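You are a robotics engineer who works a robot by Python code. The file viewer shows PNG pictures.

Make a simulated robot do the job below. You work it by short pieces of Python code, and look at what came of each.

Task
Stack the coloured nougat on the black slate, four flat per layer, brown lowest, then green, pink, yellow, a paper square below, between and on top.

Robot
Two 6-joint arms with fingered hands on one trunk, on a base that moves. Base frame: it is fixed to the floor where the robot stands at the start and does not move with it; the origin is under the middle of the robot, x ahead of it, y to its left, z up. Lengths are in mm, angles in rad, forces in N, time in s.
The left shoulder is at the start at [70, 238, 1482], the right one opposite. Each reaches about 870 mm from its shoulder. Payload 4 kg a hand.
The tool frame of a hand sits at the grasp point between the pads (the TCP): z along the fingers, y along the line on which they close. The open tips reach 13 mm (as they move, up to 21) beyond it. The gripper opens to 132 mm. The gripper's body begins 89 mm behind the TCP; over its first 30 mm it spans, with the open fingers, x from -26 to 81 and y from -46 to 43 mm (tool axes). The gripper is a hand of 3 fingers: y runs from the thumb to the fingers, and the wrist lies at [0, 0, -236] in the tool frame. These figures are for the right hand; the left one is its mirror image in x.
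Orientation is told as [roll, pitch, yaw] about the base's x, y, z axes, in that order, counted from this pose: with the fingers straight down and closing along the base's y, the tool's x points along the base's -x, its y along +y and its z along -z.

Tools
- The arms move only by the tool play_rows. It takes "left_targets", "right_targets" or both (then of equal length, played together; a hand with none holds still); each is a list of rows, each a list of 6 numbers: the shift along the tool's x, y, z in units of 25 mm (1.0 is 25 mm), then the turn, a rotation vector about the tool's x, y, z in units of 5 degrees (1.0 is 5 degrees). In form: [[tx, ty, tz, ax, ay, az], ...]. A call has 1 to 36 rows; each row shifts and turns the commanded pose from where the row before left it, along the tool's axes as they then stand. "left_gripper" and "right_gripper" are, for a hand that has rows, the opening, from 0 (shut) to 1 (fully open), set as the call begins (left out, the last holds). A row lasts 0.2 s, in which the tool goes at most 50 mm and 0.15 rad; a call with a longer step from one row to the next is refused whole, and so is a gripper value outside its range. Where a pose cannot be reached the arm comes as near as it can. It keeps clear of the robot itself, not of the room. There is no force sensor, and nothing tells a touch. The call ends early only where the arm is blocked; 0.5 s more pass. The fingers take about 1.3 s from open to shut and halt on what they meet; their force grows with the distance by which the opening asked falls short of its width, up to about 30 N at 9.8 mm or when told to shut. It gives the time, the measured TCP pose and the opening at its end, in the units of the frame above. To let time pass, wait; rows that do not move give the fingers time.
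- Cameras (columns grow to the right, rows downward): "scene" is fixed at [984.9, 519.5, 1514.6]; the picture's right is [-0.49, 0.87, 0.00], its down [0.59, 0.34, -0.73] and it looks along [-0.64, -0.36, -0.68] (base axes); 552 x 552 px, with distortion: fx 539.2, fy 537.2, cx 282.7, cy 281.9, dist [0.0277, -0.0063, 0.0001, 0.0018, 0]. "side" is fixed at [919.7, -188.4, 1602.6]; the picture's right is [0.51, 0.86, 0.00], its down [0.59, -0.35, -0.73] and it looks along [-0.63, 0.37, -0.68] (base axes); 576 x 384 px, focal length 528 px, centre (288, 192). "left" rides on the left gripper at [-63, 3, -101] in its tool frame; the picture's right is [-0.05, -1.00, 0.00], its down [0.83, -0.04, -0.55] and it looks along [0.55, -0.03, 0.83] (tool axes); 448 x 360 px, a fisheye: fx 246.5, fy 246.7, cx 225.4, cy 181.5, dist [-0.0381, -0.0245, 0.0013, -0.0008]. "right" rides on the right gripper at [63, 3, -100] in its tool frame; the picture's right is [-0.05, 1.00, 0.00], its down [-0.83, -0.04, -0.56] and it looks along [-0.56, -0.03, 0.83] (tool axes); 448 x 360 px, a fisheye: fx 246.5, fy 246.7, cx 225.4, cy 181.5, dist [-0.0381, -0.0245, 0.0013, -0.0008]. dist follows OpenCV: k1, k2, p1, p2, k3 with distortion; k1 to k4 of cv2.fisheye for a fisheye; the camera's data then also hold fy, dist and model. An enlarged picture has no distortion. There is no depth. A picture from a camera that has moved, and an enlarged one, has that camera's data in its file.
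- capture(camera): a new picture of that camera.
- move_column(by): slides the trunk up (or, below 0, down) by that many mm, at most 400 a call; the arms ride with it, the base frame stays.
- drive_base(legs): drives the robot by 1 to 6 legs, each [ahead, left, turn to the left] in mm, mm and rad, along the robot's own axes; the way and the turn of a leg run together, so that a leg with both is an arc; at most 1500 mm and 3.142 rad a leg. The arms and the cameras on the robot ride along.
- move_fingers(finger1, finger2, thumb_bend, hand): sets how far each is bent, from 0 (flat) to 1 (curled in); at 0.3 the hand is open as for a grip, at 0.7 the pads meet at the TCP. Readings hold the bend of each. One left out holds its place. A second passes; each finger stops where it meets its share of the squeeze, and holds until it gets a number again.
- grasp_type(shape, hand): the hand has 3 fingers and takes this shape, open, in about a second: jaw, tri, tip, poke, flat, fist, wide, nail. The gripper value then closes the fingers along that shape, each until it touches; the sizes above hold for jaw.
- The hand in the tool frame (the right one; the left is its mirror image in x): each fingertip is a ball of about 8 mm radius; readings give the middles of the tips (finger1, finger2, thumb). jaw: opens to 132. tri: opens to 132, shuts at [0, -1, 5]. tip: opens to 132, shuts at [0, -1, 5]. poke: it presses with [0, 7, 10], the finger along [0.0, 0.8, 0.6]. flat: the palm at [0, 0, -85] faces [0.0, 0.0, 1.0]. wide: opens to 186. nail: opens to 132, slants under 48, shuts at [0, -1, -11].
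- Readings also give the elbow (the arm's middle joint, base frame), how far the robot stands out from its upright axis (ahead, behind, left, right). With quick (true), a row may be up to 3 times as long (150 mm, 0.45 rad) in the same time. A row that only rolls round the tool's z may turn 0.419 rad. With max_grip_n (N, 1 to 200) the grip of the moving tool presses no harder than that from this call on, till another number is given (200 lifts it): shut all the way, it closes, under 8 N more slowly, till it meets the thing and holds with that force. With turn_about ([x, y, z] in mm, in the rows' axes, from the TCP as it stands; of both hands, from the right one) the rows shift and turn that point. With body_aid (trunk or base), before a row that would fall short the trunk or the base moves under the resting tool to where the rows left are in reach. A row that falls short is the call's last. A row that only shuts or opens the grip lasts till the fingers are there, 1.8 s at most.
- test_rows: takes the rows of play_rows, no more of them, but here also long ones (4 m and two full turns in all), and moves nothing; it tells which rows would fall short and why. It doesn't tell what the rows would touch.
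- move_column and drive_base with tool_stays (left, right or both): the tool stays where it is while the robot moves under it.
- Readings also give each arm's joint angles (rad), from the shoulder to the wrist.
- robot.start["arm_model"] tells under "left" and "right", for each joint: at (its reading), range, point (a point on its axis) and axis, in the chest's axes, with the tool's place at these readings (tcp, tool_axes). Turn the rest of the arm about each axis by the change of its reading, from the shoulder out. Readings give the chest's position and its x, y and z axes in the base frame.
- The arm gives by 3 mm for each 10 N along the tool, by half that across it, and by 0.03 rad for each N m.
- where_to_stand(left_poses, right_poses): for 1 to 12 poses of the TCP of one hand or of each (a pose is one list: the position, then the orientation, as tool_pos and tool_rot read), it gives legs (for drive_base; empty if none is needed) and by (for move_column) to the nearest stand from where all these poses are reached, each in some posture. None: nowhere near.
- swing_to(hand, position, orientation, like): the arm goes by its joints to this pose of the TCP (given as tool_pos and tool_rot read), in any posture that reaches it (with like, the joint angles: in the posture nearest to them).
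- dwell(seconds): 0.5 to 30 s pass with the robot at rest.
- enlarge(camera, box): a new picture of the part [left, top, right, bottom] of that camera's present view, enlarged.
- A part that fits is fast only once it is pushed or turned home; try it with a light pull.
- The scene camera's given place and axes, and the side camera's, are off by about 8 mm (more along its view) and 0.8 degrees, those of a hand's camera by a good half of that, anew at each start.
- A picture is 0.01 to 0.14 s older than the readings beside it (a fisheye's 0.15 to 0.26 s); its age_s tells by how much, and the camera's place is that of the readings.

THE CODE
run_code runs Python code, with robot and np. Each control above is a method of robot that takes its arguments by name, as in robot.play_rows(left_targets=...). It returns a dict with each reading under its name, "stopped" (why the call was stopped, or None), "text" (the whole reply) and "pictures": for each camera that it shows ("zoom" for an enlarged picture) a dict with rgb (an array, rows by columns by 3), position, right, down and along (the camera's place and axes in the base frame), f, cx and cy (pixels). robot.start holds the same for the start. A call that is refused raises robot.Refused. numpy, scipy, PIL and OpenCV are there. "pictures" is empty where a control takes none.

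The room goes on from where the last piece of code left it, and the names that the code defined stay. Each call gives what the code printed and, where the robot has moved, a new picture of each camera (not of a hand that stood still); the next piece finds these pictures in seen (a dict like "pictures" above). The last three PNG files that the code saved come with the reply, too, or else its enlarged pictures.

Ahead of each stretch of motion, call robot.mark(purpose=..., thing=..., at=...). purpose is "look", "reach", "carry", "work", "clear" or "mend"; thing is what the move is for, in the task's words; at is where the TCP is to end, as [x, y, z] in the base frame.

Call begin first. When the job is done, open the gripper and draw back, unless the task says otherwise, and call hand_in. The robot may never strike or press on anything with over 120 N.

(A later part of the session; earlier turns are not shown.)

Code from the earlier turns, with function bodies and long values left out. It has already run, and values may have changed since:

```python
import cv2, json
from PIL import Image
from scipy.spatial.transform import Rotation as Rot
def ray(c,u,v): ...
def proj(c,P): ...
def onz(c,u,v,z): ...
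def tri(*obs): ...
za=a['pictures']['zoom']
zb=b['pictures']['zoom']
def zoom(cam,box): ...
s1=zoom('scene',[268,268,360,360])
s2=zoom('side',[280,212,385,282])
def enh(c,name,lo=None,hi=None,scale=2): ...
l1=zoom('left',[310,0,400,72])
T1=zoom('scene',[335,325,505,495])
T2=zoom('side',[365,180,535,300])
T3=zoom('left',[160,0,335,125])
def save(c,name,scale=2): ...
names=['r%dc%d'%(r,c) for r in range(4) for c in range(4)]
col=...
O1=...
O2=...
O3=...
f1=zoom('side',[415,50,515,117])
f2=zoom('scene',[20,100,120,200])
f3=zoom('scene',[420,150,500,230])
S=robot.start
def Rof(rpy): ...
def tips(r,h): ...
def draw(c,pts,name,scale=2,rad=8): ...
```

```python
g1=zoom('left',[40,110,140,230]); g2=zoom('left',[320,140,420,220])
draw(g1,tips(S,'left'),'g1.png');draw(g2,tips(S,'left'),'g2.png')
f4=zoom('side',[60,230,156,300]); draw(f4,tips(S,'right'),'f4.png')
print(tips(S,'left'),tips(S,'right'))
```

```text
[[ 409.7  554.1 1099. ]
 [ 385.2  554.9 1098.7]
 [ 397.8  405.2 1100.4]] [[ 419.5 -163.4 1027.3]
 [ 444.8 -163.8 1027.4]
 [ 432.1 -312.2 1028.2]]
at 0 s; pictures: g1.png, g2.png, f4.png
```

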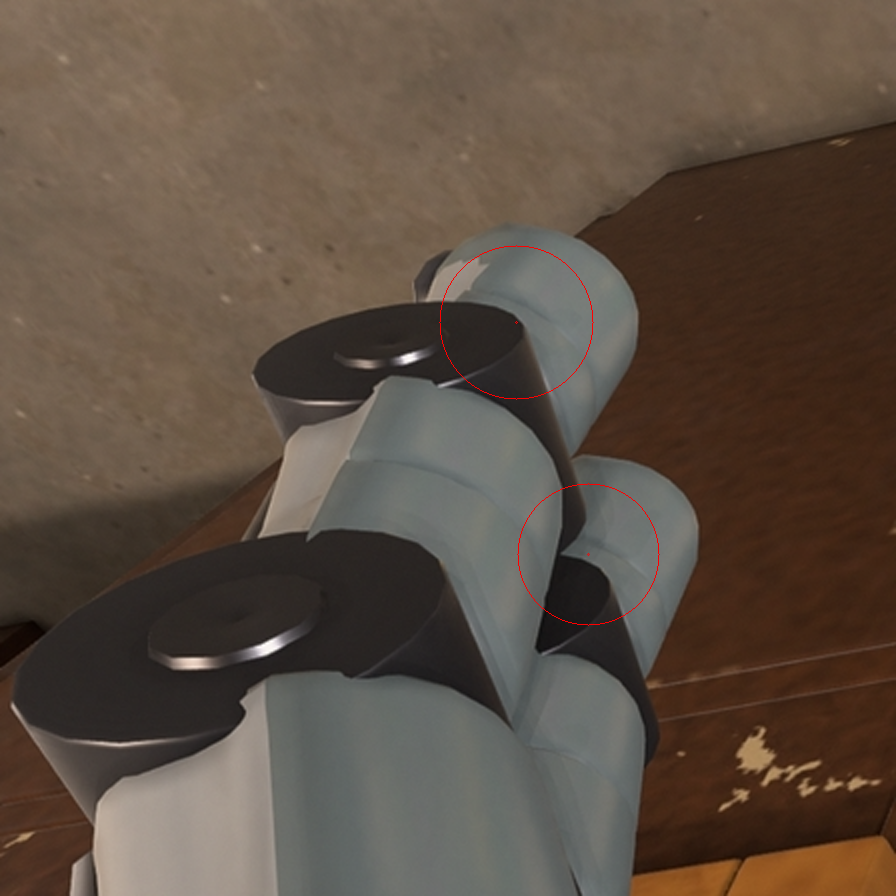

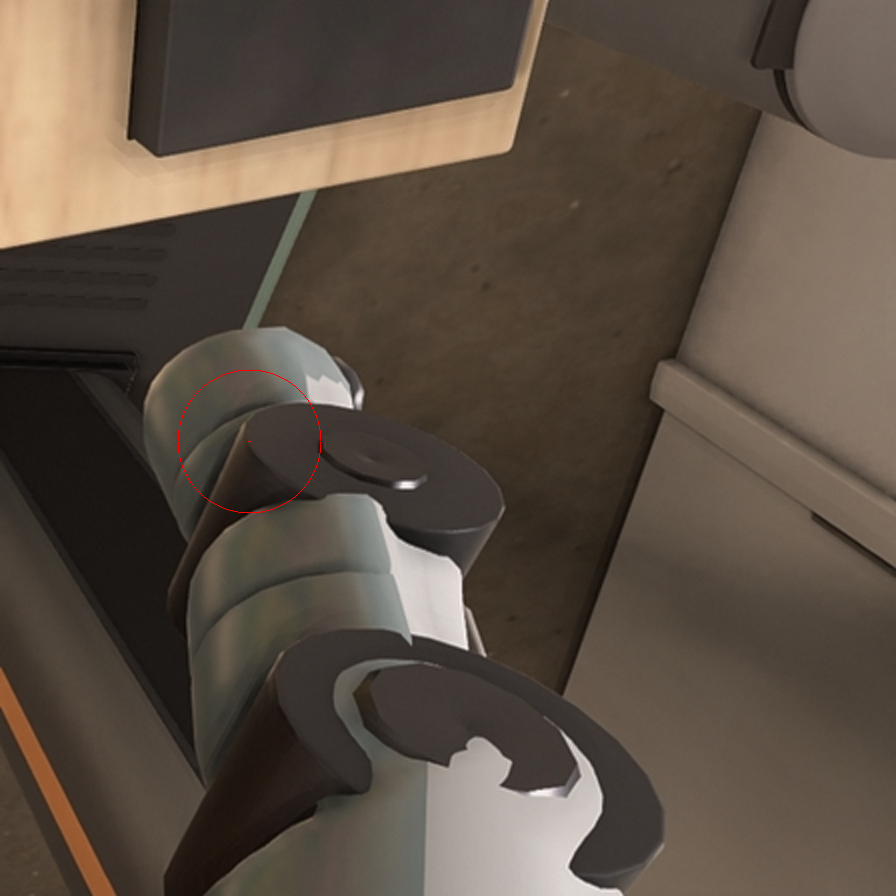

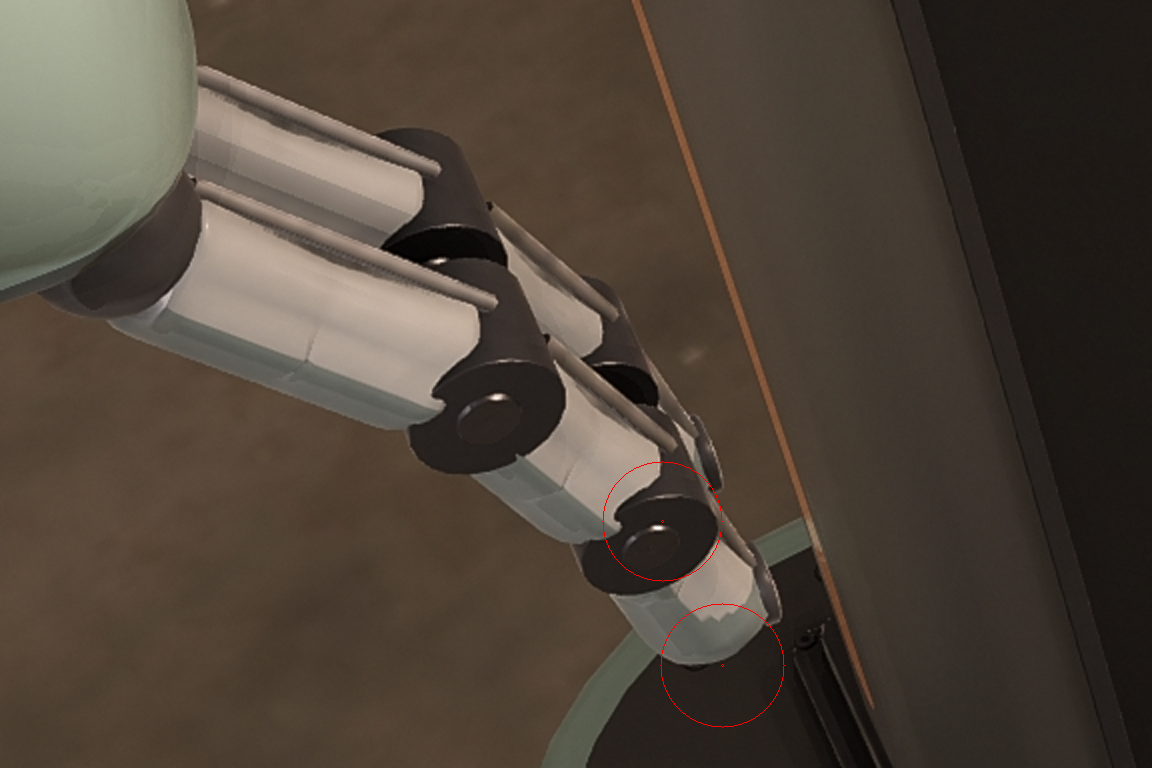

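```python
from scipy.optimize import least_squares
def corr(c,p,kind):
    # p: 3 shift, 3 rot in camera axes
    B=np.stack([c['right'],c['down'],c['along']],1)
    U,_,Vt=np.linalg.svd(B);B=U@Vt
    B2=B@Rot.from_rotvec(p[3:6]).as_matrix()
    d=dict(c); d['position']=np.array(c['position'])+B@p[:3]; d['right'],d['down'],d['along']=B2.T
    return d
OBS=[] # (cam kind, cam dict, point id, u,v, sigma px)
def add(kind,c,pid,u,v,sc=1,sig=1.0): OBS.append((kind,{k:x for k,x in c.items() if k!='rgb'},pid,(u+0.5)/sc-0.5,(v+0.5)/sc-0.5,sig))
for i,n in enumerate(names):
    for k in range(4):
        add('scene',T1,(n,k),*O1[i][k],2,0.8); add('side',T2,(n,k),*O2[i][k],2,0.8)
        if i<12: add('left',T3,(n,k),*O3[i][k],2,0.8)
for k,(p,q) in enumerate([((146,83),(99,175)),((481,140),(252,26)),((394,470),(469,184)),((33,386),(321,342))]):
    add('scene',za,('paper',k),*p);add('side',zb,('paper',k),*q)
for k,p in enumerate([(411,646),(149,709),(179,329),(498,240)]): add('left',l1,('paper',k),*p,2)
for k,(p,q) in enumerate([((146,104),(62,190)),((481,163),(256,40)),((414,412),(476,188)),((55,346),(283,353))]):
    add('scene',s1,('slate',k),*p,1,3);add('side',s2,('slate',k),*q,1,3)
add('left',g2,('slate',0),513,87,2,3);add('left',g2,('slate',1),160,155,2,3)
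TL=tips(S,'left');TR=tips(S,'right')
FIX={}
for k in range(3): FIX[('tl',k)]=TL[k]; FIX[('tr',k)]=TR[k]
add('side',f1,('tl',0),973,338,2,4);add('side',f1,('tl',1),861,271,2,4);add('side',f1,('tl',2),200,572,2,4)
add('scene',f2,('tr',2),184,346,1.5,4);add('scene',f2,('tr',1),638,548,1.5,4);add('scene',f2,('tr',0),718,497,1.5,4)
add('scene',f3,('tl',2),250,640,1.5,7); add('side',f4,('tr',1),703,600,2,6)
add('left',g1,('tl',0),535,320,2,7);add('left',g1,('tl',1),602,548,2,7);add('left',g2,('tl',2),250,425,2,7)
kinds=['scene','side','left']
def solve(verbose=True,flat=True):
    pids=sorted({o[2] for o in OBS if o[2] not in FIX},key=str); idx={p:i for i,p in enumerate(pids)}
    X0=[]
    for p in pids:
        ob=[(o[1],o[3],o[4]) for o in OBS if o[2]==p]
        X0.append(tri(*ob)[0] if len(ob)>1 else onz(*ob[0],812))
    groups={}
    for o in OBS:
        key=(o[0],tuple(np.round(o[1]['position'],2)),tuple(np.round(o[1]['along'],4)),o[1]['f'],o[1]['cx']); groups.setdefault(key,[]).append(o)
    nk=len(kinds)*6
    top=[idx[p] for p in pids if p[0] in names]
    def res(x):
        X=x[nk:].reshape(-1,3);r=[]
        for key,os_ in groups.items():
            j=kinds.index(key[0]); c=corr(os_[0][1],x[j*6:j*6+6],key[0])
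            P=np.array([FIX[o[2]] if o[2] in FIX else X[idx[o[2]]] for o in os_])
            q=P-c['position'];q=np.stack([q@c['right'],q@c['down'],q@c['along']],1)
            uv=q[:,:2]/q[:,2:]*c['f']+[c['cx'],c['cy']] if 'model' not in c else proj(c,P)
            r.append(((uv-np.array([[o[3],o[4]] for o in os_]))/np.array([[o[5]] for o in os_])).ravel())
        for j,k in enumerate(kinds):
            s=np.array([5,5,8,.009,.009,.009])*(0.55 if k=='left' else 1); r.append(x[j*6:j*6+6]/s)
        if flat: z=X[top,2]; r.append((z-z.mean())/0.7)
        return np.concatenate(r)
    x0=np.concatenate([np.zeros(nk),np.array(X0).ravel()])
    sol=least_squares(res,x0,x_scale=np.concatenate([np.tile([1,1,1,.002,.002,.002],len(kinds)),np.ones(3*len(pids))]),loss='soft_l1',f_scale=2)
    CAL={k:sol.x[j*6:j*6+6] for j,k in enumerate(kinds)}
    PT={p:sol.x[nk+3*i:nk+3*i+3] for p,i in idx.items()}
    if verbose:
        print('rms',np.sqrt(np.mean(sol.fun**2)))
        for k in CAL: print(k,CAL[k][:3],np.round(np.degrees(CAL[k][3:]),2).tolist())
    return CAL,PT
CAL,PT=solve()
def pieces(PT):
    out={}
    for n in names:
        P=np.array([PT[(n,k)] for k in range(4)])
        a=(P[1]-P[0]+P[2]-P[3])/2;b=(P[3]-P[0]+P[2]-P[1])/2
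        L,W=(a,b) if np.linalg.norm(a)>np.linalg.norm(b) else (b,a)
        a1=np.degrees(np.arctan2(L[1],L[0]));a2=np.degrees(np.arctan2(W[1],W[0]))+90
        a1=(a1+60)%180-60; a2=(a2-a1+90)%180-90+a1
        out[n]=dict(c=P.mean(0),ang=(2*a1+a2)/3,L=np.linalg.norm(L),W=np.linalg.norm(W),P=P)
    return out
PC=pieces(PT)
for n,p in PC.items(): print(n,col[n],p['c'],round(p['ang'],1),round(p['L'],1),round(p['W'],1))
for k in range(4): print(PT[('paper',k)],PT[('slate',k)])
for o in OBS:
    if o[2] in FIX: print(o[0],o[2],proj(corr(o[1],CAL[o[0]],0),FIX[o[2]])[0]-[o[3],o[4]])
```

```text
rms 0.5509438293617985
scene [ 1.4  2.6 16.3] [-0.1, -1.08, 0.42]
side [0.8 5.8 0.8] [-0.11, 0.02, -0.09]
left [-1.3  1.2 -2. ] [-0.15, 0.31, 0.41]
r0c0 brown [410.9 342.1 822.4] 19.0 39.9 27.4
r0c1 pink [395.6 389.6 822.4] 17.5 40.0 27.7
r0c2 green [377.2 436.6 822.3] 62.1 39.9 27.6
r0c3 green [365.6 485.1 822.3] 15.4 40.1 27.4
r1c0 green [468.7 360.4 822.5] 17.4 40.0 27.6
r1c1 brown [453.6 408.3 822.5] 16.5 39.5 27.5
r1c2 yellow [438.6 456.  822.4] 15.5 40.0 27.8
r1c3 yellow [413.6 495.3 822.5] 117.2 39.8 27.4
r2c0 yellow [526.8 378.9 822.4] 16.5 40.1 28.2
r2c1 brown [511.7 426.4 822.4] 15.5 39.8 27.8
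r2c2 yellow [496.7 474.3 822.5] 19.3 39.6 27.6
r2c3 brown [481.6 522.  822.1] 18.3 39.4 27.5
r3c0 pink [584.8 397.3 822.4] 16.0 39.1 27.8
r3c1 pink [573.8 446.6 822.4] 87.1 40.0 27.1
r3c2 pink [554.8 492.9 822.4] 18.8 39.3 27.7
r3c3 green [551.9 546.1 822.6] 44.8 40.1 27.9
[499.6 201.2 801.4] [349.9 159.1 819.6]
[475.4 292.6 806.1] [323.4 259.3 819.2]
[574.5 318.5 801.5] [423.2 285.6 819.9]
[598.2 227.1 801.5] [449.8 185.7 819.9]
side ('tl', 0) [0.5 1.7]
side ('tl', 1) [-1.1  0.1]
side ('tl', 2) [-1.9 -1.3]
scene ('tr', 2) [-3.9  0.9]
scene ('tr', 1) [-0.7 -0.4]
scene ('tr', 0) [ 5.2 -3.2]
scene ('tl', 2) [ 0.1 -4.4]
side ('tr', 1) [3.4 2.3]
left ('tl', 0) [-0.7 -2.8]
left ('tl', 1) [ 1.2 -1.8]
left ('tl', 2) [-5.  -2.3]
at 0 s; pictures: none, as the robot has not moved
```

```python
def C(c,kind): return corr(c,CAL[kind],kind)
sp=S['pictures']
cs,cd,cl=C(sp['scene'],'scene'),C(sp['side'],'side'),C(sp['left'],'left')
print('counter corner',tri((C(f1,'side'),31,147),(cl,138,235)))
print('tape', onz(cd,415,40,960))
zc=tri((C(f1,'side'),31,147),(cl,138,235))[0][2]
print('counter edge',onz(cd,240,0,zc),onz(cd,330,35,zc),onz(cl,205,355,zc),onz(cl,20,243,zc))
print('nougat bottom',tri((C(T1,'scene'),233/2,653/2),(C(T2,'side'),585/2,567/2)),tri((C(T1,'scene'),111/2,630/2),(C(T2,'side'),537/2,625/2)),tri((C(T1,'scene'),75/2,871/2),(C(T2,'side'),727/2,741/2)))
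print('slate bottom',tri((C(s1,'scene'),412,461),(C(s2,'side'),476,222)))
print('table',[onz(cs,*p,800) for p in [(287,280),(495,316),(202,496)]],onz(cd,572,265,800))
print('tray corner',tri((C(T1,'scene'),120/2,20/2),(C(T2,'side'),2/2,335/2)),tri((C(T1,'scene'),990/2,145/2),(C(T2,'side'),365/2,0/2)))
poses=[[*PC[n]['c'][:2],820,0,0,np.radians(PC[n]['ang'] if PC[n]['ang']<100 else PC[n]['ang']-180)] for n in ['r0c0','r0c2','r0c3','r1c3','r3c0','r3c1','r3c3']]
poses+=[[365,195,840,0,0,.26],[365,195,960,0,0,.26],[537,260,815,0,0,.26],[552,546,900,0,0,.78]]
print(robot.where_to_stand(left_poses=[[float(x) for x in p] for p in poses])['text'])
```

```text
counter corner (array([183.7, 601.5, 965.8]), [np.float64(10.2), np.float64(10.2)])
tape [ 22.2 720.7 960. ]
counter edge [-406.4  441.3  965.8] [-100.5  543.1  965.8] [-465.1  511.3  965.8] [110.3 936.9 965.8]
nougat bottom (array([542.1, 397.9, 806.4]), [np.float64(0.5), np.float64(0.5)]) (array([550.2, 371.4, 805.9]), [np.float64(0.2), np.float64(0.2)]) (array([608. , 389.6, 805.6]), [np.float64(0.0), np.float64(0.0)])
slate bottom (array([424.8, 286.9, 801.6]), [np.float64(0.1), np.float64(0.1)])
table [array([323.9, 132.7, 800. ]), array([227.9, 498.7, 800. ]), array([748.5, 244.5, 800. ])] [650.2 608.9 800. ]
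tray corner (array([386.6, 298.3, 815.6]), [np.float64(1.4), np.float64(1.4)]) (array([316.4, 506.4, 809.6]), [np.float64(1.2), np.float64(1.2)])
legs: None
by: None
at 0 s; pictures: scene, side
```

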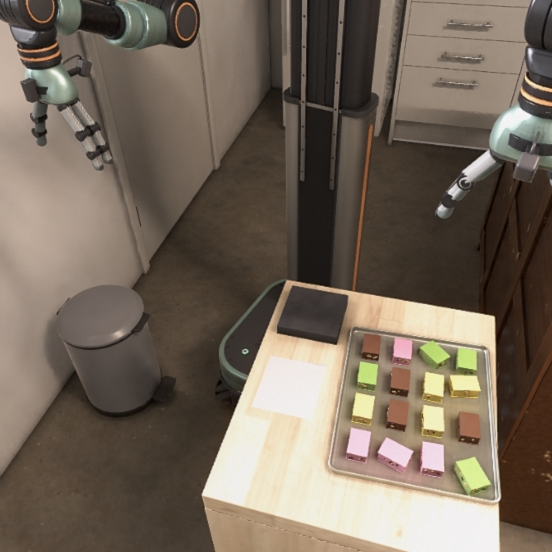

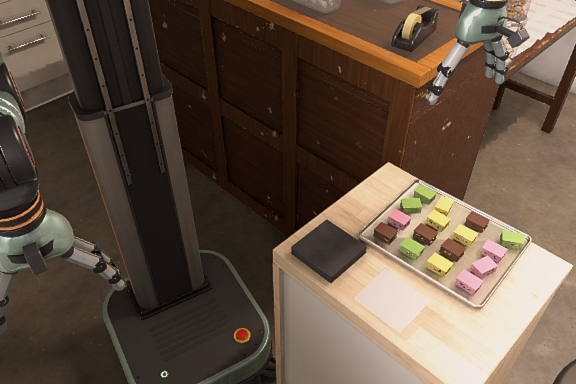

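```python
AM=S['arm_model']
def fk(q,h='left',dz=0,base=(0,0,0)):
    m=AM[h];T=np.eye(4);pts=[]
    for j in range(7):
        a=np.array(m['axis'][j]);p=np.array(m['point'][j])
        pts.append(T[:3,:3]@p+T[:3,3])
        if np.linalg.norm(a)<.5: continue
        R=Rot.from_rotvec(a/np.linalg.norm(a)*(q[j]-m['at'][j])).as_matrix()
        Tj=np.eye(4);Tj[:3,:3]=R;Tj[:3,3]=p-R@p;T=T@Tj
    Rc=Rot.from_euler('z',base[2]).as_matrix()@np.array(S['chest axes']).T;pc=np.array(S['chest position'])+[base[0],base[1],dz]
    pos=Rc@(T[:3,:3]@m['tcp']+T[:3,3])+pc
    R=Rc@T[:3,:3]@np.array(m['tool_axes']).T
    return pos,R,np.array(pts)@Rc.T+pc
def ik(pos,R,q0,h='left',dz=0,base=(0,0,0)):
    rg=np.array(AM[h]['range']);fr=[0,1,3,4,5,6]
    def f(x):
        q=np.zeros(7);q[fr]=x;p,Rr,_=fk(q,h,dz,base)
        return np.concatenate([p-pos,300*Rot.from_matrix(Rr@R.T).as_rotvec()])
    s=least_squares(f,np.clip(np.array(q0)[fr],rg[fr,0]+1e-3,rg[fr,1]-1e-3),bounds=(rg[fr,0],rg[fr,1]),max_nfev=60)
    q=np.zeros(7);q[fr]=s.x
    return q,np.linalg.norm(s.fun),fk(q,h,dz,base)[2][3]
q0=S['left_joint angles'];print(fk(q0)[0])
for dz in (-150,-200,-250,-300):
    print(dz)
    for p in poses:
        q,e,el=ik(np.array(p[:3]),Rof(p[3:]),q0,dz=dz)
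        print('  ',np.round(p,2),np.round(q,2).tolist(),round(e,1),el)
```

```text
[ 395.4  480.3 1106.6]
-150
   [410.9 342.1 820.    0.    0.    0.3] [-0.01, 0.37, 0.0, 1.76, 0.37, -1.73, 1.97] 0.0 [  95.1  352.6 1032.5]
   [377.2 436.6 820.    0.    0.    1.1] [-0.15, 0.72, 0.0, 1.73, 0.71, -1.54, 2.76] 0.0 [  62.2  449.3 1089.3]
   [365.6 485.1 820.    0.    0.    0.3] [-0.2, 0.87, 0.0, 1.65, 0.86, -1.42, 1.9] 0.0 [  55.8  482.4 1123. ]
   [413.6 495.3 820.    0.    0.   -1.1] [0.01, 0.74, 0.0, 1.47, 0.74, -1.51, 0.41] 0.0 [ 101.9  454.6 1096.3]
   [584.8 397.3 820.    0.    0.    0.3] [0.65, 0.29, 0.0, 0.83, 0.23, -1.5, 1.65] 0.0 [ 279.3  329.9 1106.6]
   [573.9 446.6 820.    0.    0.    1.5] [0.66, 0.38, 0.0, 0.77, 0.29, -1.47, 2.82] 0.0 [ 276.1  355.7 1115.9]
   [551.9 546.  820.    0.    0.    0.8] [0.84, 0.52, 0.0, 0.38, 0.35, -1.3, 1.86] 0.0 [ 296.   396.  1167.9]
   [365.  195.  840.    0.    0.    0.3] [-0.14, -0.2, 0.0, 2.0, -0.21, -1.85, 1.74] 0.0 [  54.4  174.3 1017. ]
   [365.  195.  960.    0.    0.    0.3] [-0.11, -0.4, 0.0, 2.27, -0.48, -2.01, 1.53] 36.7 [  65.9  112.9 1035.6]
   [537.  260.  815.    0.    0.    0.3] [0.4, 0.05, 0.0, 1.28, 0.05, -1.67, 1.82] 0.0 [ 220.1  254.1 1048.5]
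   [552.  546.  900.    0.    0.    0.8] [0.7, 0.59, 0.0, 0.84, 0.44, -1.62, 1.97] 0.0 [ 263.1  416.1 1147.4]
-200
   [410.9 342.1 820.    0.    0.    0.3] [0.01, 0.42, 0.0, 1.88, 0.45, -1.87, 2.03] 0.0 [102.2 370.1 990.5]
   [377.2 436.6 820.    0.    0.    1.1] [-0.17, 0.86, 0.0, 1.85, 0.84, -1.59, 2.86] 0.0 [  63.6  480.4 1070.3]
   [365.6 485.1 820.    0.    0.    0.3] [-0.26, 1.05, 0.0, 1.78, 1.01, -1.42, 2.02] 0.0 [  56.6  515.8 1119.8]
   [413.6 495.3 820.    0.    0.   -1.1] [-0.01, 0.85, 0.0, 1.6, 0.85, -1.58, 0.5] 0.0 [  97.4  479.8 1071.5]
   [584.8 397.3 820.    0.    0.    0.3] [0.64, 0.32, 0.0, 1.01, 0.25, -1.67, 1.68] 0.0 [ 273.6  337.5 1054.7]
   [573.9 446.6 820.    0.    0.    1.5] [0.64, 0.41, 0.0, 0.96, 0.33, -1.64, 2.86] 0.0 [ 267.5  365.4 1063.3]
   [551.9 546.  820.    0.    0.    0.8] [0.72, 0.56, 0.0, 0.72, 0.42, -1.53, 1.94] 0.0 [ 269.   409.3 1097.2]
   [365.  195.  840.    0.    0.    0.3] [-0.1, -0.24, 0.0, 2.12, -0.26, -2.01, 1.69] 0.0 [ 68.5 162.1 969.3]
   [365.  195.  960.    0.    0.    0.3] [-0.09, 0.57, 0.0, 2.45, 0.83, -2.01, 2.42] 87.2 [  75.3  410.4 1010.3]
   [537.  260.  815.    0.    0.    0.3] [0.41, 0.05, 0.0, 1.41, 0.05, -1.83, 1.82] 0.0 [ 224.2  255.7 1000.8]
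   [552.  546.  900.    0.    0.    0.8] [0.71, 0.63, 0.0, 0.96, 0.47, -1.76, 2.0] 0.0 [ 260.4  426.  1104.5]
-250
   [410.9 342.1 820.    0.    0.    0.3] [0.06, 0.49, 0.0, 1.98, 0.54, -1.99, 2.11] 0.0 [115.5 388.3 951.3]
   [377.2 436.6 820.    0.    0.    1.1] [-0.17, 1.03, 0.0, 1.95, 1.0, -1.6, 2.98] 0.0 [  69.5  512.4 1063.7]
   [365.6 485.1 820.    0.    0.    0.3] [-0.36, 1.33, 0.0, 1.88, 1.24, -1.3, 2.15] 0.0 [  70.   549.5 1150.6]
   [413.6 495.3 820.    0.    0.   -1.1] [-0.01, 0.98, 0.0, 1.7, 0.98, -1.63, 0.58] 0.0 [  96.8  504.3 1053.3]
   [584.8 397.3 820.    0.    0.    0.3] [0.65, 0.34, 0.0, 1.14, 0.27, -1.81, 1.71] 0.0 [ 275.8  344.4 1009.9]
   [573.9 446.6 820.    0.    0.    1.5] [0.65, 0.44, 0.0, 1.1, 0.35, -1.78, 2.89] 0.0 [ 267.6  374.1 1018.7]
   [551.9 546.  820.    0.    0.    0.8] [0.7, 0.61, 0.0, 0.89, 0.45, -1.68, 1.99] 0.0 [ 261.1  420.4 1049.4]
   [365.  195.  840.    0.    0.    0.3] [-0.11, -0.4, 0.0, 2.23, -0.48, -2.01, 1.54] 24.7 [ 66.8 112.9 935.6]
   [365.  195.  960.    0.    0.    0.3] [0.05, 0.78, 0.0, 2.51, 1.14, -2.01, 2.66] 91.5 [ 109.3  463.8 1006.2]
   [537.  260.  815.    0.    0.    0.3] [0.45, 0.06, 0.0, 1.52, 0.06, -1.97, 1.83] 0.0 [234.5 257.3 956.9]
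   [552.  546.  900.    0.    0.    0.8] [0.75, 0.66, 0.0, 1.04, 0.49, -1.88, 2.02] 0.0 [ 263.9  433.6 1067. ]
-300
   [410.9 342.1 820.    0.    0.    0.3] [0.08, 0.64, 0.0, 2.08, 0.75, -2.01, 2.24] 14.2 [118.2 430.3 928.7]
   [377.2 436.6 820.    0.    0.    1.1] [-0.1, 1.12, 0.0, 1.98, 1.13, -1.66, 3.0] 11.6 [  84.5  527.2 1041.6]
   [365.6 485.1 820.    0.    0.    0.3] [-0.39, 1.57, 0.0, 1.91, 1.44, -1.22, 2.21] 12.3 [  96.2  558.6 1170.6]
   [413.6 495.3 820.    0.    0.   -1.1] [-0.0, 1.12, 0.0, 1.77, 1.12, -1.66, 0.66] 0.0 [  98.5  526.  1041.3]
   [584.8 397.3 820.    0.    0.    0.3] [0.69, 0.36, 0.0, 1.23, 0.29, -1.94, 1.72] 0.0 [283.5 350.2 970.2]
   [573.9 446.6 820.    0.    0.    1.5] [0.69, 0.46, 0.0, 1.19, 0.37, -1.9, 2.91] 0.0 [273.4 381.4 979.2]
   [551.9 546.  820.    0.    0.    0.8] [0.72, 0.64, 0.0, 1.0, 0.48, -1.81, 2.01] 0.0 [ 261.1  429.4 1008.9]
   [365.  195.  840.    0.    0.    0.3] [-0.13, 0.41, 0.0, 2.4, 0.62, -2.01, 2.26] 83.5 [ 60.  365.  886.4]
   [365.  195.  960.    0.    0.    0.3] [0.21, 0.91, 0.0, 2.51, 1.38, -2.01, 2.79] 95.5 [138.7 490.7 995.3]
   [537.  260.  815.    0.    0.    0.3] [0.49, 0.07, 0.0, 1.57, 0.07, -2.01, 1.83] 25.5 [244.3 260.4 913.3]
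   [552.  546.  900.    0.    0.    0.8] [0.82, 0.67, 0.0, 1.09, 0.48, -1.99, 2.03] 0.0 [ 272.2  438.3 1033.5]
at 0 s; pictures: none, as the robot has not moved
```

```python
def feas(p,h='left',base=(0,0,0),rng=range(-40,-241,-10)):
    ok=[]
    for dz in rng:
        q,e,el=ik(np.array(p[:3],float),Rof(p[3:]),[0.2,0.3,0,1.5,0.3,-1.7,1.8],h,dz=dz,base=base)
        if e<0.5 and q[3]>0.25 and q[5]>-1.99: ok.append(dz)
    return (max(ok),min(ok)) if ok else None
for n in names:
    a=PC[n]['ang'];a=a if a<100 else a-180
    print(n,col[n],feas([*PC[n]['c'][:2],826,0,0,np.radians(a)]))
for z in (840,870,900,920,940):
    print(z,feas([371,192,z,0,0,.26]),feas([358,241,z,0,0,.26]),feas([386,222,z,0,0,.26]))
print(feas([537,260,815,0,0,.26]))
```

```text
r0c0 brown (-40, -240)
r0c1 pink (-40, -240)
r0c2 green (-40, -240)
r0c3 green (-40, -240)
r1c0 green (-40, -240)
r1c1 brown (-40, -240)
r1c2 yellow (-40, -240)
r1c3 yellow (-40, -240)
r2c0 yellow (-40, -240)
r2c1 brown (-40, -240)
r2c2 yellow (-40, -240)
r2c3 brown (-40, -240)
r3c0 pink (-80, -240)
r3c1 pink (-90, -240)
r3c2 pink (-100, -240)
r3c3 green (-140, -240)
840 (-40, -190) (-40, -180) (-40, -180)
870 (-40, -160) (-40, -150) (-40, -150)
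900 (-40, -130) (-40, -120) (-40, -120)
920 (-40, -110) (-40, -100) (-40, -100)
940 (-40, -90) (-40, -80) (-40, -80)
(-40, -240)
at 0 s; pictures: none, as the robot has not moved
```

```python
from scipy.spatial.transform import Slerp
LOG=[]
def Ryaw(deg): return Rof([0,0,np.radians(deg)])
CMD={'p':np.array(S['left_tool_pos'],float),'R':Rof(S['left_tool_rot'])}
def plan(wps,vmax=42,blend=25,v_end=8,v_start=12,acc=14,wmax=0.13):
    """wps: list of (pos,R). returns list of (pos,R) per row"""
    P=[CMD['p']]+[np.array(w[0],float) for w in wps];Rs=[CMD['R']]+[w[1] for w in wps]
    n=len(P);seg=[np.linalg.norm(P[i+1]-P[i]) for i in range(n-1)]
    sl=Slerp(np.arange(n),Rot.from_matrix(Rs))
    def lin(t):
        i=min(int(t),n-2);return P[i]+(P[i+1]-P[i])*(t-i)
    ts=np.linspace(0,n-1,400*(n-1)+1);Q=np.array([lin(t) for t in ts])
    for i in range(1,n-1):
        bl=blend[i-1] if hasattr(blend,'__len__') else blend
        if bl<=0 or seg[i-1]<1e-6 or seg[i]<1e-6: continue
        a=min(bl/seg[i-1],.5);b=min(bl/seg[i],.5);A,B=lin(i-a),lin(i+b)
        m=(ts>=i-a)&(ts<=i+b);s=np.where(ts[m]<i,(ts[m]-(i-a))/a*.5,.5+(ts[m]-i)/b*.5)[:,None]
        Q[m]=(1-s)**2*A+2*s*(1-s)*P[i]+s**2*B
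    RR=sl(ts);ang=(RR[:-1].inv()*RR[1:]).magnitude();dl=np.linalg.norm(np.diff(Q,axis=0),axis=1)
    ds=np.maximum(np.maximum(dl,ang*vmax/wmax),1e-6);s=np.concatenate([[0],np.cumsum(ds)])
    v=np.minimum(vmax,np.minimum(np.sqrt(v_start**2+2*acc*s),np.sqrt(v_end**2+2*acc*0.6*(s[-1]-s))))
    # slow in corners
    T=np.diff(Q,axis=0)/np.maximum(dl,1e-9)[:,None];kap=np.concatenate([[0],np.linalg.norm(np.diff(T,axis=0),axis=1)/np.maximum(ds[1:],1e-6),[0]])
    v=np.minimum(v,np.maximum(12,np.sqrt(22/np.maximum(kap,1e-6))))
    for i in range(1,len(v)): v[i]=min(v[i],np.sqrt(v[i-1]**2+2*acc*ds[i-1]))
    for i in range(len(v)-2,-1,-1): v[i]=min(v[i],np.sqrt(v[i+1]**2+2*acc*ds[i]))
    t=np.concatenate([[0],np.cumsum(ds/((v[1:]+v[:-1])/2))]);N=max(1,int(np.ceil(t[-1])))
    tt=np.interp(np.linspace(0,t[-1],N+1)[1:],t,ts)
    return [(np.array([np.interp(x,ts,Q[:,k]) for k in range(3)]),sl(min(x,n-1)).as_matrix()) for x in tt]
def torows(path):
    p,R=CMD['p'],CMD['R'];rows=[]
    for p2,R2 in path:
        rows.append([float(x) for x in np.concatenate([R.T@(p2-p)/25,np.degrees(Rot.from_matrix(R.T@R2).as_rotvec())/5])]);p,R=p2,R2
    return rows
def rep(r):
    print('t',r['time_s'],'stop',r['stopped'],'pos',r['left_tool_pos'],'err',np.array(r['left_tool_pos'])-CMD['p'],'roterr',np.round(Rot.from_matrix(Rof(r['left_tool_rot'])@CMD['R'].T).as_rotvec(),3).tolist(),'w',r['left_gripper_width'],'tips',r['left_fingertips'],'bend',r['left_bend'],'chest',r['chest position'][2])
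def play(path,grip=None,quiet=False,**kw):
    global last
    rows=torows(path)
    if grip is not None: kw['left_gripper']=float(np.clip(grip/132,0,1))
    r=robot.play_rows(left_targets=rows,**kw)
    CMD['p'],CMD['R']=path[-1][0].copy(),path[-1][1].copy();last=r;LOG.append(r)
    if not quiet or r['stopped']: rep(r)
    if r['stopped']: print(r['text']); raise RuntimeError('stopped')
    return r
def go(wps,grip=None,kw={},**pk): return play(plan(wps,**pk),grip,**kw)
def hold(n,grip=None,**kw): return play([(CMD['p'].copy(),CMD['R'].copy())]*n,grip,**kw)
def mark(p,t,at): robot.mark(purpose=p,thing=t,at=[round(float(x),1) for x in at])
PAP=np.mean([PT[('paper',k)] for k in range(4)],0);SL=np.mean([PT[('slate',k)] for k in range(4)],0);print(PAP,SL)
mark('reach','paper square',[PAP[0],PAP[1],822])
r=robot.move_column(by=-145);print(r['text'])
CMD['p']=np.array(r['left_tool_pos'],float);CMD['R']=Rof(r['left_tool_rot'])
H1=robot.capture(camera='left')['pictures']['left'];H1z=[zoom('left',b) for b in ([150,0,300,120],[280,0,430,120])]
r=go([([PAP[0],PAP[1],875],Ryaw(14.7))],grip=75)
print(r['text'])
```

```text
[536.9 259.8 802.6] [386.6 222.4 819.6]
time_s: 2.4
left_tool_pos: [399.8, 480.0, 958.8]
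left_tool_rot: [-0.002, -0.001, 0.001]
left_gripper_width: 131.9
left_shape: jaw
left_bend: [0.3, 0.3, 0.3]
left_fingertips: [[-12.0, 73.8, 5.0], [12.5, 74.6, 5.4], [0.1, -75.1, 4.0]]
left_joint angles: [-0.122, 1.185, 0.0, 1.852, 1.168, -1.555, 1.831]
left_elbow: [87.1, 535.1, 1212.8]
right_tool_pos: [434.3, -235.6, 886.9]
right_tool_rot: [-0.002, 0.0, 0.0]
right_gripper_width: 132.0
right_shape: jaw
right_bend: [0.3, 0.3, 0.3]
right_fingertips: [[12.6, 74.3, 5.1], [-12.7, 73.9, 4.9], [0.0, -74.5, 4.4]]
right_joint angles: [0.099, 0.0, 0.0, 1.897, -0.002, -1.997, -1.571]
right_elbow: [129.9, -237.5, 1022.1]
trunk travel left (down, up): [-782.0, 158.0]
robot x, y, heading: [0.8, 3.5, 0.004]
stands out: [486.0, 235.0, 608.0, 322.0]
chest position: [2.7, 1.8, 1336.4]
chest axes: [[1.0, 0.0, -0.0017], [0.0, 1.0, -0.0011], [0.0017, 0.0011, 1.0]]
t 5.2 stop None pos [534.7, 261.0, 877.6] err [-2.2  1.2  2.6] roterr [0.005, 0.0, -0.001] w 74.6 tips [[-12.0, 44.8, 6.0], [12.6, 45.2, 6.2], [-0.5, -45.7, 4.5]] bend [0.48, 0.48, 0.47] chest 1335.4
time_s: 5.2
left_tool_pos: [534.7, 261.0, 877.6]
left_tool_rot: [0.005, -0.001, 0.256]
left_gripper_width: 74.6
left_shape: jaw
left_bend: [0.48, 0.48, 0.47]
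left_fingertips: [[-12.0, 44.8, 6.0], [12.6, 45.2, 6.2], [-0.5, -45.7, 4.5]]
left_joint angles: [0.401, 0.059, 0.0, 1.457, 0.051, -1.857, 1.819]
left_elbow: [220.5, 256.2, 1056.1]
right_tool_pos: [432.3, -237.7, 886.5]
right_tool_rot: [-0.002, 0.001, 0.0]
right_gripper_width: 132.0
right_shape: jaw
right_bend: [0.3, 0.3, 0.3]
right_fingertips: [[12.6, 74.3, 5.1], [-12.7, 73.9, 4.9], [0.0, -74.5, 4.4]]
right_joint angles: [0.096, 0.0, 0.0, 1.901, -0.002, -1.997, -1.571]
right_elbow: [130.6, -237.0, 1021.5]
left joints allow a turn about the tool's z of: [4.712, -1.047]
trunk travel left (down, up): [-782.0, 158.0]
robot x, y, heading: [0.8, 3.5, 0.004]
stands out: [622.0, 235.0, 336.0, 323.0]
chest position: [2.8, 0.1, 1335.4]
chest axes: [[1.0, 0.0, -0.0024], [0.0, 1.0, 0.0], [0.0024, 0.0, 1.0]]
at 5 s; pictures: scene, right, left, side, 025_zoom.png, 026_zoom.png
```

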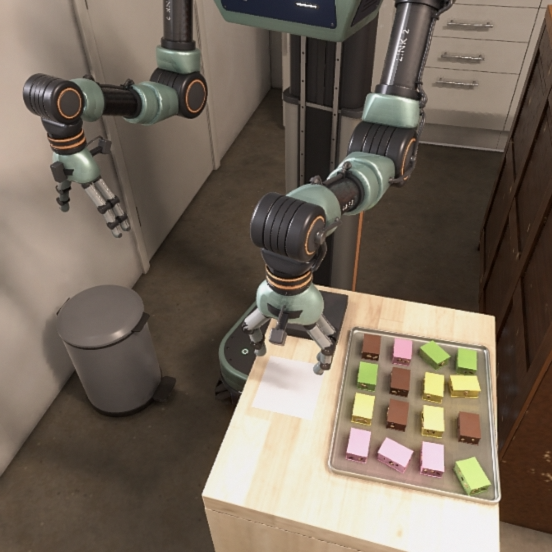

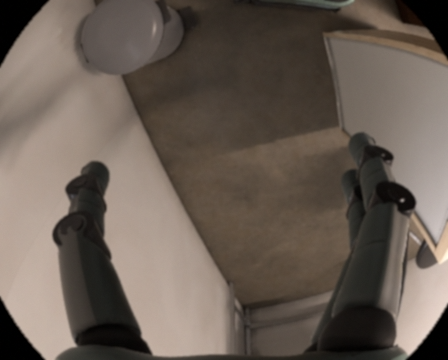

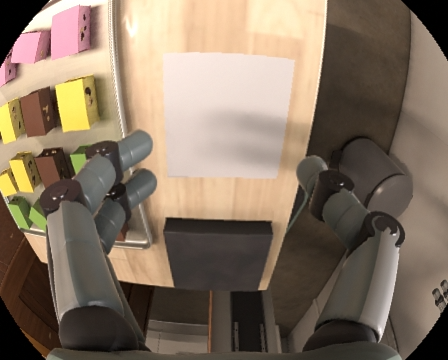

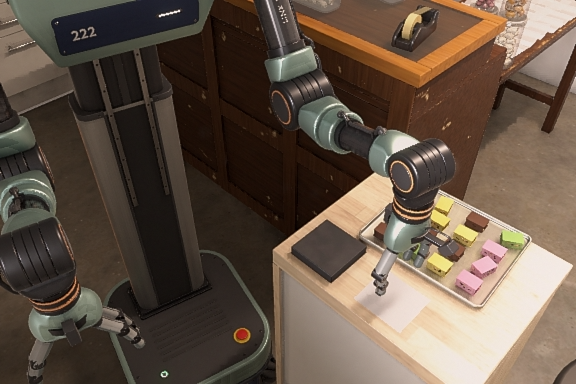

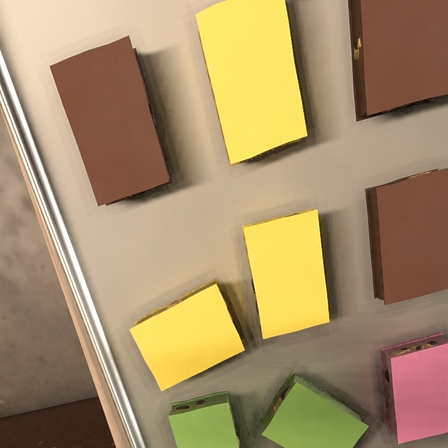

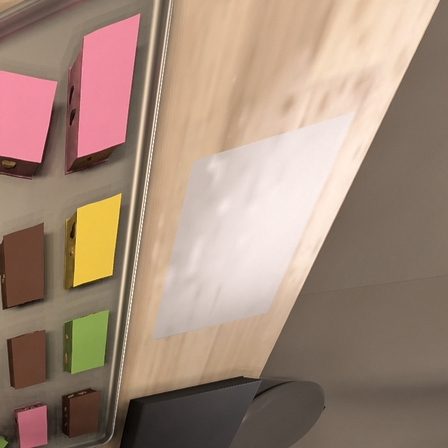

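```python
H2=seen['left']
h2a=zoom('left',[150,40,310,200]);h2b=zoom('left',[155,145,215,195]); h2c=zoom('left',[0,0,130,130]);h2d=zoom('left',[150,205,290,300])
save(h2a,'a.png');enh(h2b,'b.png');save(h2c,'c.png')
```

```text
at 5 s; pictures: a.png, b.png, c.png
```

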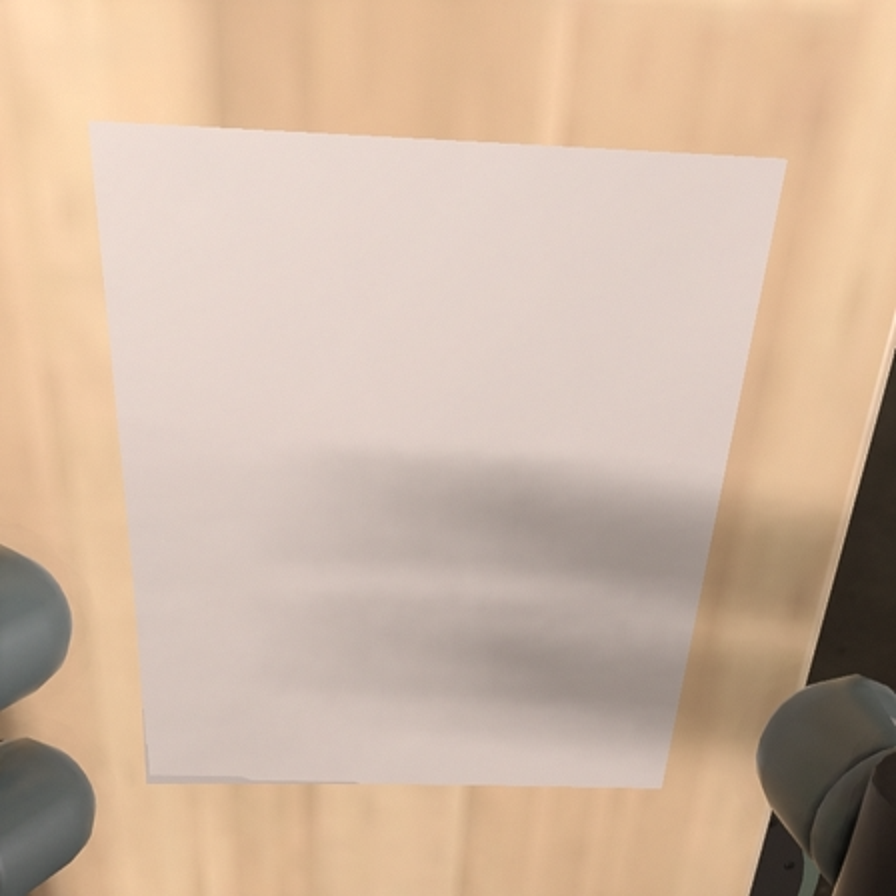

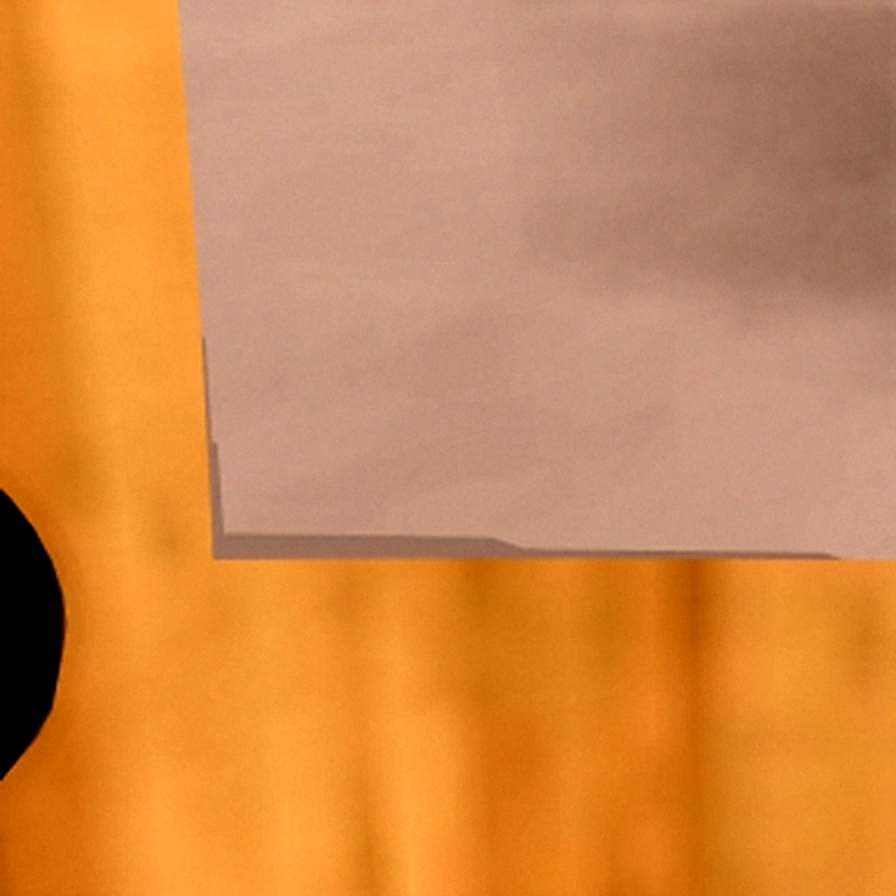

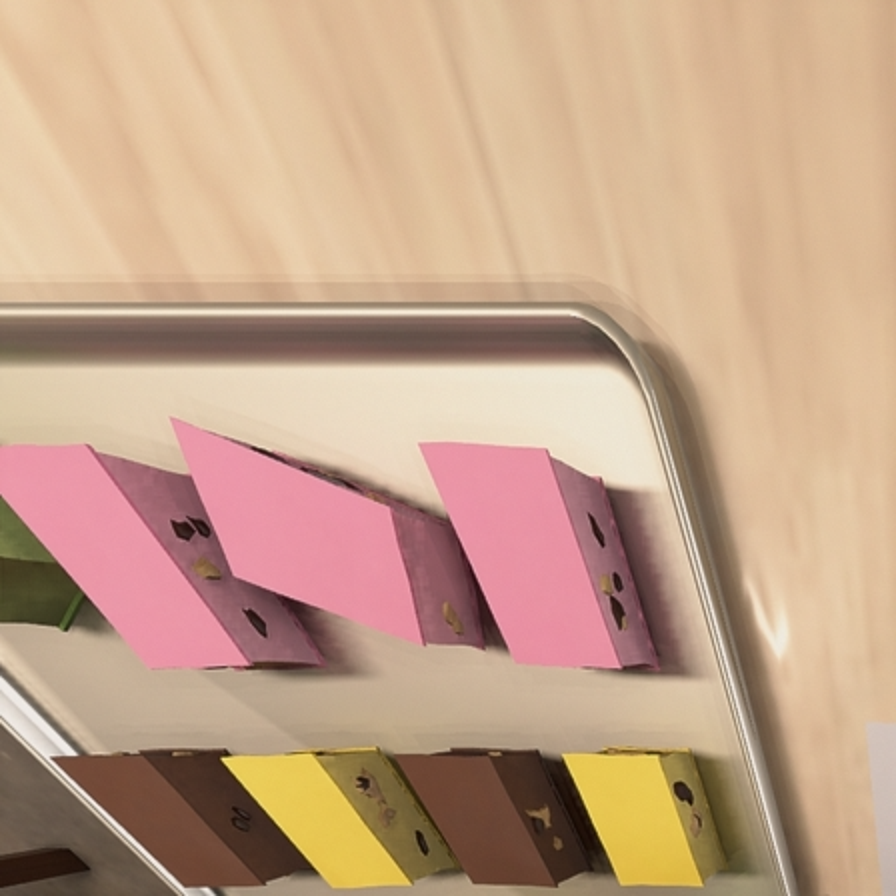

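```python
for k,p in enumerate([(662,788),(147,783),(90,121),(787,159)]): add('left',h2a,('paper',k),*p,2,0.8)
for n,d in {'r3c0':{0:(619,667),1:(518,662),2:(419,443),3:(548,449)},'r3c1':{0:(422,643),1:(232,576),2:(171,418),3:(390,505)},'r3c2':{0:(249,663),1:(149,668),3:(90,445)},'r2c0':{0:(693,885),1:(613,886),2:(563,753),3:(659,754)},'r2c2':{0:(411,884),1:(334,887),2:(222,757),3:(318,753)}}.items():
    for k,p in d.items(): add('left',h2c,(n,k),*p,2,1)
for n,d in {'r2c3':{0:(169,183),1:(98,206),2:(51,66),3:(130,36)},'r2c2':{0:(307,138),1:(230,164),2:(196,13)},'r1c2':{0:(330,323),1:(263,338),2:(244,226),3:(318,209)},'r1c3':{0:(245,351),1:(162,390),2:(130,328),3:(217,283)}}.items():
    for k,p in d.items(): add('left',H1z[0],(n,k),*p,1,1)
for n,d in {'r3c0':{0:(125,143),1:(77,158),2:(84,35),3:(140,14)},'r2c0':{0:(114,275),1:(73,288),2:(77,207),3:(121,193)},'paper':{0:(270,312),1:(153,339),2:(192,162),3:(354,111)}}.items():
    for k,p in d.items(): add('left',H1z[1],(n,k),*p,1,1)
print({k:v for k,v in h2c.items() if k!='rgb'},{k:v for k,v in H2.items() if k!='rgb'})
```

```text
{'position': array([596.2, 279.3, 977. ]), 'right': array([ 0.3, -1. , -0. ]), 'down': array([-0.8, -0.3,  0.6]), 'along': array([-0.5, -0.2, -0.8]), 'f': 233.5, 'cx': 500.5, 'cy': 500.5, 'age_s': 0.196} {'position': array([596.2, 279.3, 977. ]), 'right': array([ 0.3, -1. , -0. ]), 'down': array([-0.8, -0.3,  0.6]), 'along': array([-0.5, -0.2, -0.8]), 'f': 246.5, 'cx': 225.4, 'cy': 181.5, 'fy': 246.7, 'dist': array([-0., -0.,  0., -0.]), 'model': 'fisheye', 'age_s': 0.196}
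at 5 s; pictures: none, as the robot has not moved
```

```python
from scipy.sparse import lil_matrix
def solve2(verbose=True):
    pids=sorted({o[2] for o in OBS if o[2] not in FIX},key=str); idx={p:i for i,p in enumerate(pids)}
    X0=[]
    for p in pids:
        if p in PT: X0.append(PT[p]);continue
        ob=[(C(o[1],o[0]),o[3],o[4]) for o in OBS if o[2]==p]
        X0.append(tri(*ob)[0] if len(ob)>1 else onz(*ob[0],812))
    groups={};views=[]
    for o in OBS:
        vk=tuple(np.round(o[1]['position'],2))
        if o[0]=='left' and vk not in views: views.append(vk)
        key=(o[0],vk,o[1]['f'],o[1]['cx']); groups.setdefault(key,[]).append(o)
    nk=18+6*len(views)
    top=[idx[p] for p in pids if p[0] in names];pap=[idx[('paper',k)] for k in (0,2,3)]
    def res(x):
        X=x[nk:].reshape(-1,3);r=[]
        for key,os_ in groups.items():
            j=kinds.index(key[0]);pp=x[j*6:j*6+6]
            c0=corr(os_[0][1],pp,0);c=c0
            if key[0]=='left': v=18+6*views.index(key[1]);c=corr(c0,x[v:v+6],0)
            P=np.array([FIX[o[2]] if o[2] in FIX else X[idx[o[2]]] for o in os_])
            uv=proj(c,P)
            if key[0]=='left':
                for i,o in enumerate(os_):
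                    if o[2] in FIX: uv[i]=proj(c0,P[i])[0]
            r.append(((uv-np.array([[o[3],o[4]] for o in os_]))/np.array([[o[5]] for o in os_])).ravel())
        for j,k in enumerate(kinds):
            s=np.array([5,5,10,.009,.009,.009])*(0.55 if k=='left' else 1); r.append(x[j*6:j*6+6]/s)
        r.append(x[18:nk]/np.tile([1,1,1,.002,.002,.002],len(views)))
        z=X[top,2]; r.append((z-z.mean())/0.5);z=X[pap,2]; r.append((z-z.mean())/0.3)
        return np.concatenate(r)
    x0=np.concatenate([np.concatenate([CAL[k] for k in kinds]),np.zeros(nk-18),np.array(X0).ravel()])
    sol=least_squares(res,x0,x_scale=np.concatenate([np.tile([1,1,1,.002,.002,.002],nk//6),np.ones(3*len(pids))]),loss='soft_l1',f_scale=2)
    cal={k:sol.x[j*6:j*6+6] for j,k in enumerate(kinds)}
    pt={p:sol.x[nk+3*i:nk+3*i+3] for p,i in idx.items()}
    if verbose:
        print('rms',np.sqrt(np.mean(sol.fun**2)))
        for k in cal: print(k,cal[k][:3],np.round(np.degrees(cal[k][3:]),2).tolist())
        for i in range(len(views)): print('view',sol.x[18+6*i:21+6*i],np.round(np.degrees(sol.x[21+6*i:24+6*i]),2).tolist())
        cov=np.linalg.inv(sol.jac.T@sol.jac);i=nk+3*idx[('paper',0)];print('sd paper',np.sqrt(np.diag(cov)[i:i+3]))
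    return cal,pt
CAL,PT=solve2();PC=pieces(PT)
for n,p in PC.items(): print(n,col[n],p['c'],round(p['ang'],1),round(p['L'],1),round(p['W'],1))
for k in range(4): print(PT[('paper',k)],PT[('slate',k)])
f5=zoom('side',[355,245,451,309]);f6=zoom('scene',[245,305,337,397])
draw(C(f5,'side'),tips(last,'left'),'a.png');draw(C(f6,'scene'),tips(last,'left'),'b.png')
```

```text
rms 0.6478652161748925
scene [ 1.3  4.  17.1] [0.0, -1.07, 0.35]
side [2.2 5.4 0.6] [-0.1, -0.06, -0.09]
left [-1.3  1.  -1.7] [-0.13, 0.35, 0.39]
view [ 0.1  0.2 -0.2] [-0.05, -0.01, 0.0]
view [0.8 0.2 0.9] [0.01, 0.09, -0.07]
view [-0.4  0.3 -0.7] [0.01, -0.0, 0.13]
sd paper [0.8 0.6 1.2]
r0c0 brown [410.7 342.  823. ] 19.1 39.9 27.3
r0c1 pink [395.4 389.4 823. ] 17.5 40.0 27.6
r0c2 green [376.9 436.4 822.9] 62.2 39.9 27.6
r0c3 green [365.4 484.8 823. ] 15.5 40.0 27.4
r1c0 green [468.4 360.3 823. ] 17.4 40.0 27.6
r1c1 brown [453.3 408.2 823.1] 16.5 39.5 27.5
r1c2 yellow [438.4 455.8 823. ] 15.3 40.1 27.7
r1c3 yellow [413.4 495.  823. ] 117.2 39.7 27.6
r2c0 yellow [526.5 379.  823. ] 16.4 40.0 28.2
r2c1 brown [511.4 426.3 822.9] 15.6 39.7 27.8
r2c2 yellow [496.2 474.1 822.9] 19.0 39.8 27.6
r2c3 brown [481.2 521.7 822.7] 18.1 39.7 27.4
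r3c0 pink [584.6 397.3 823. ] 15.6 39.6 27.7
r3c1 pink [573.6 446.6 823.1] 87.4 39.9 27.3
r3c2 pink [554.5 492.7 823. ] 18.9 39.5 27.7
r3c3 green [551.5 545.8 823.1] 44.9 40.1 27.8
[499.4 201.4 801.8] [349.7 159.1 820. ]
[475.  292.6 806.2] [323.2 259.2 819.8]
[573.8 318.5 801.5] [423.  285.6 820.4]
[597.8 227.5 801.7] [449.6 185.8 820.3]
at 5 s; pictures: a.png, b.png
```

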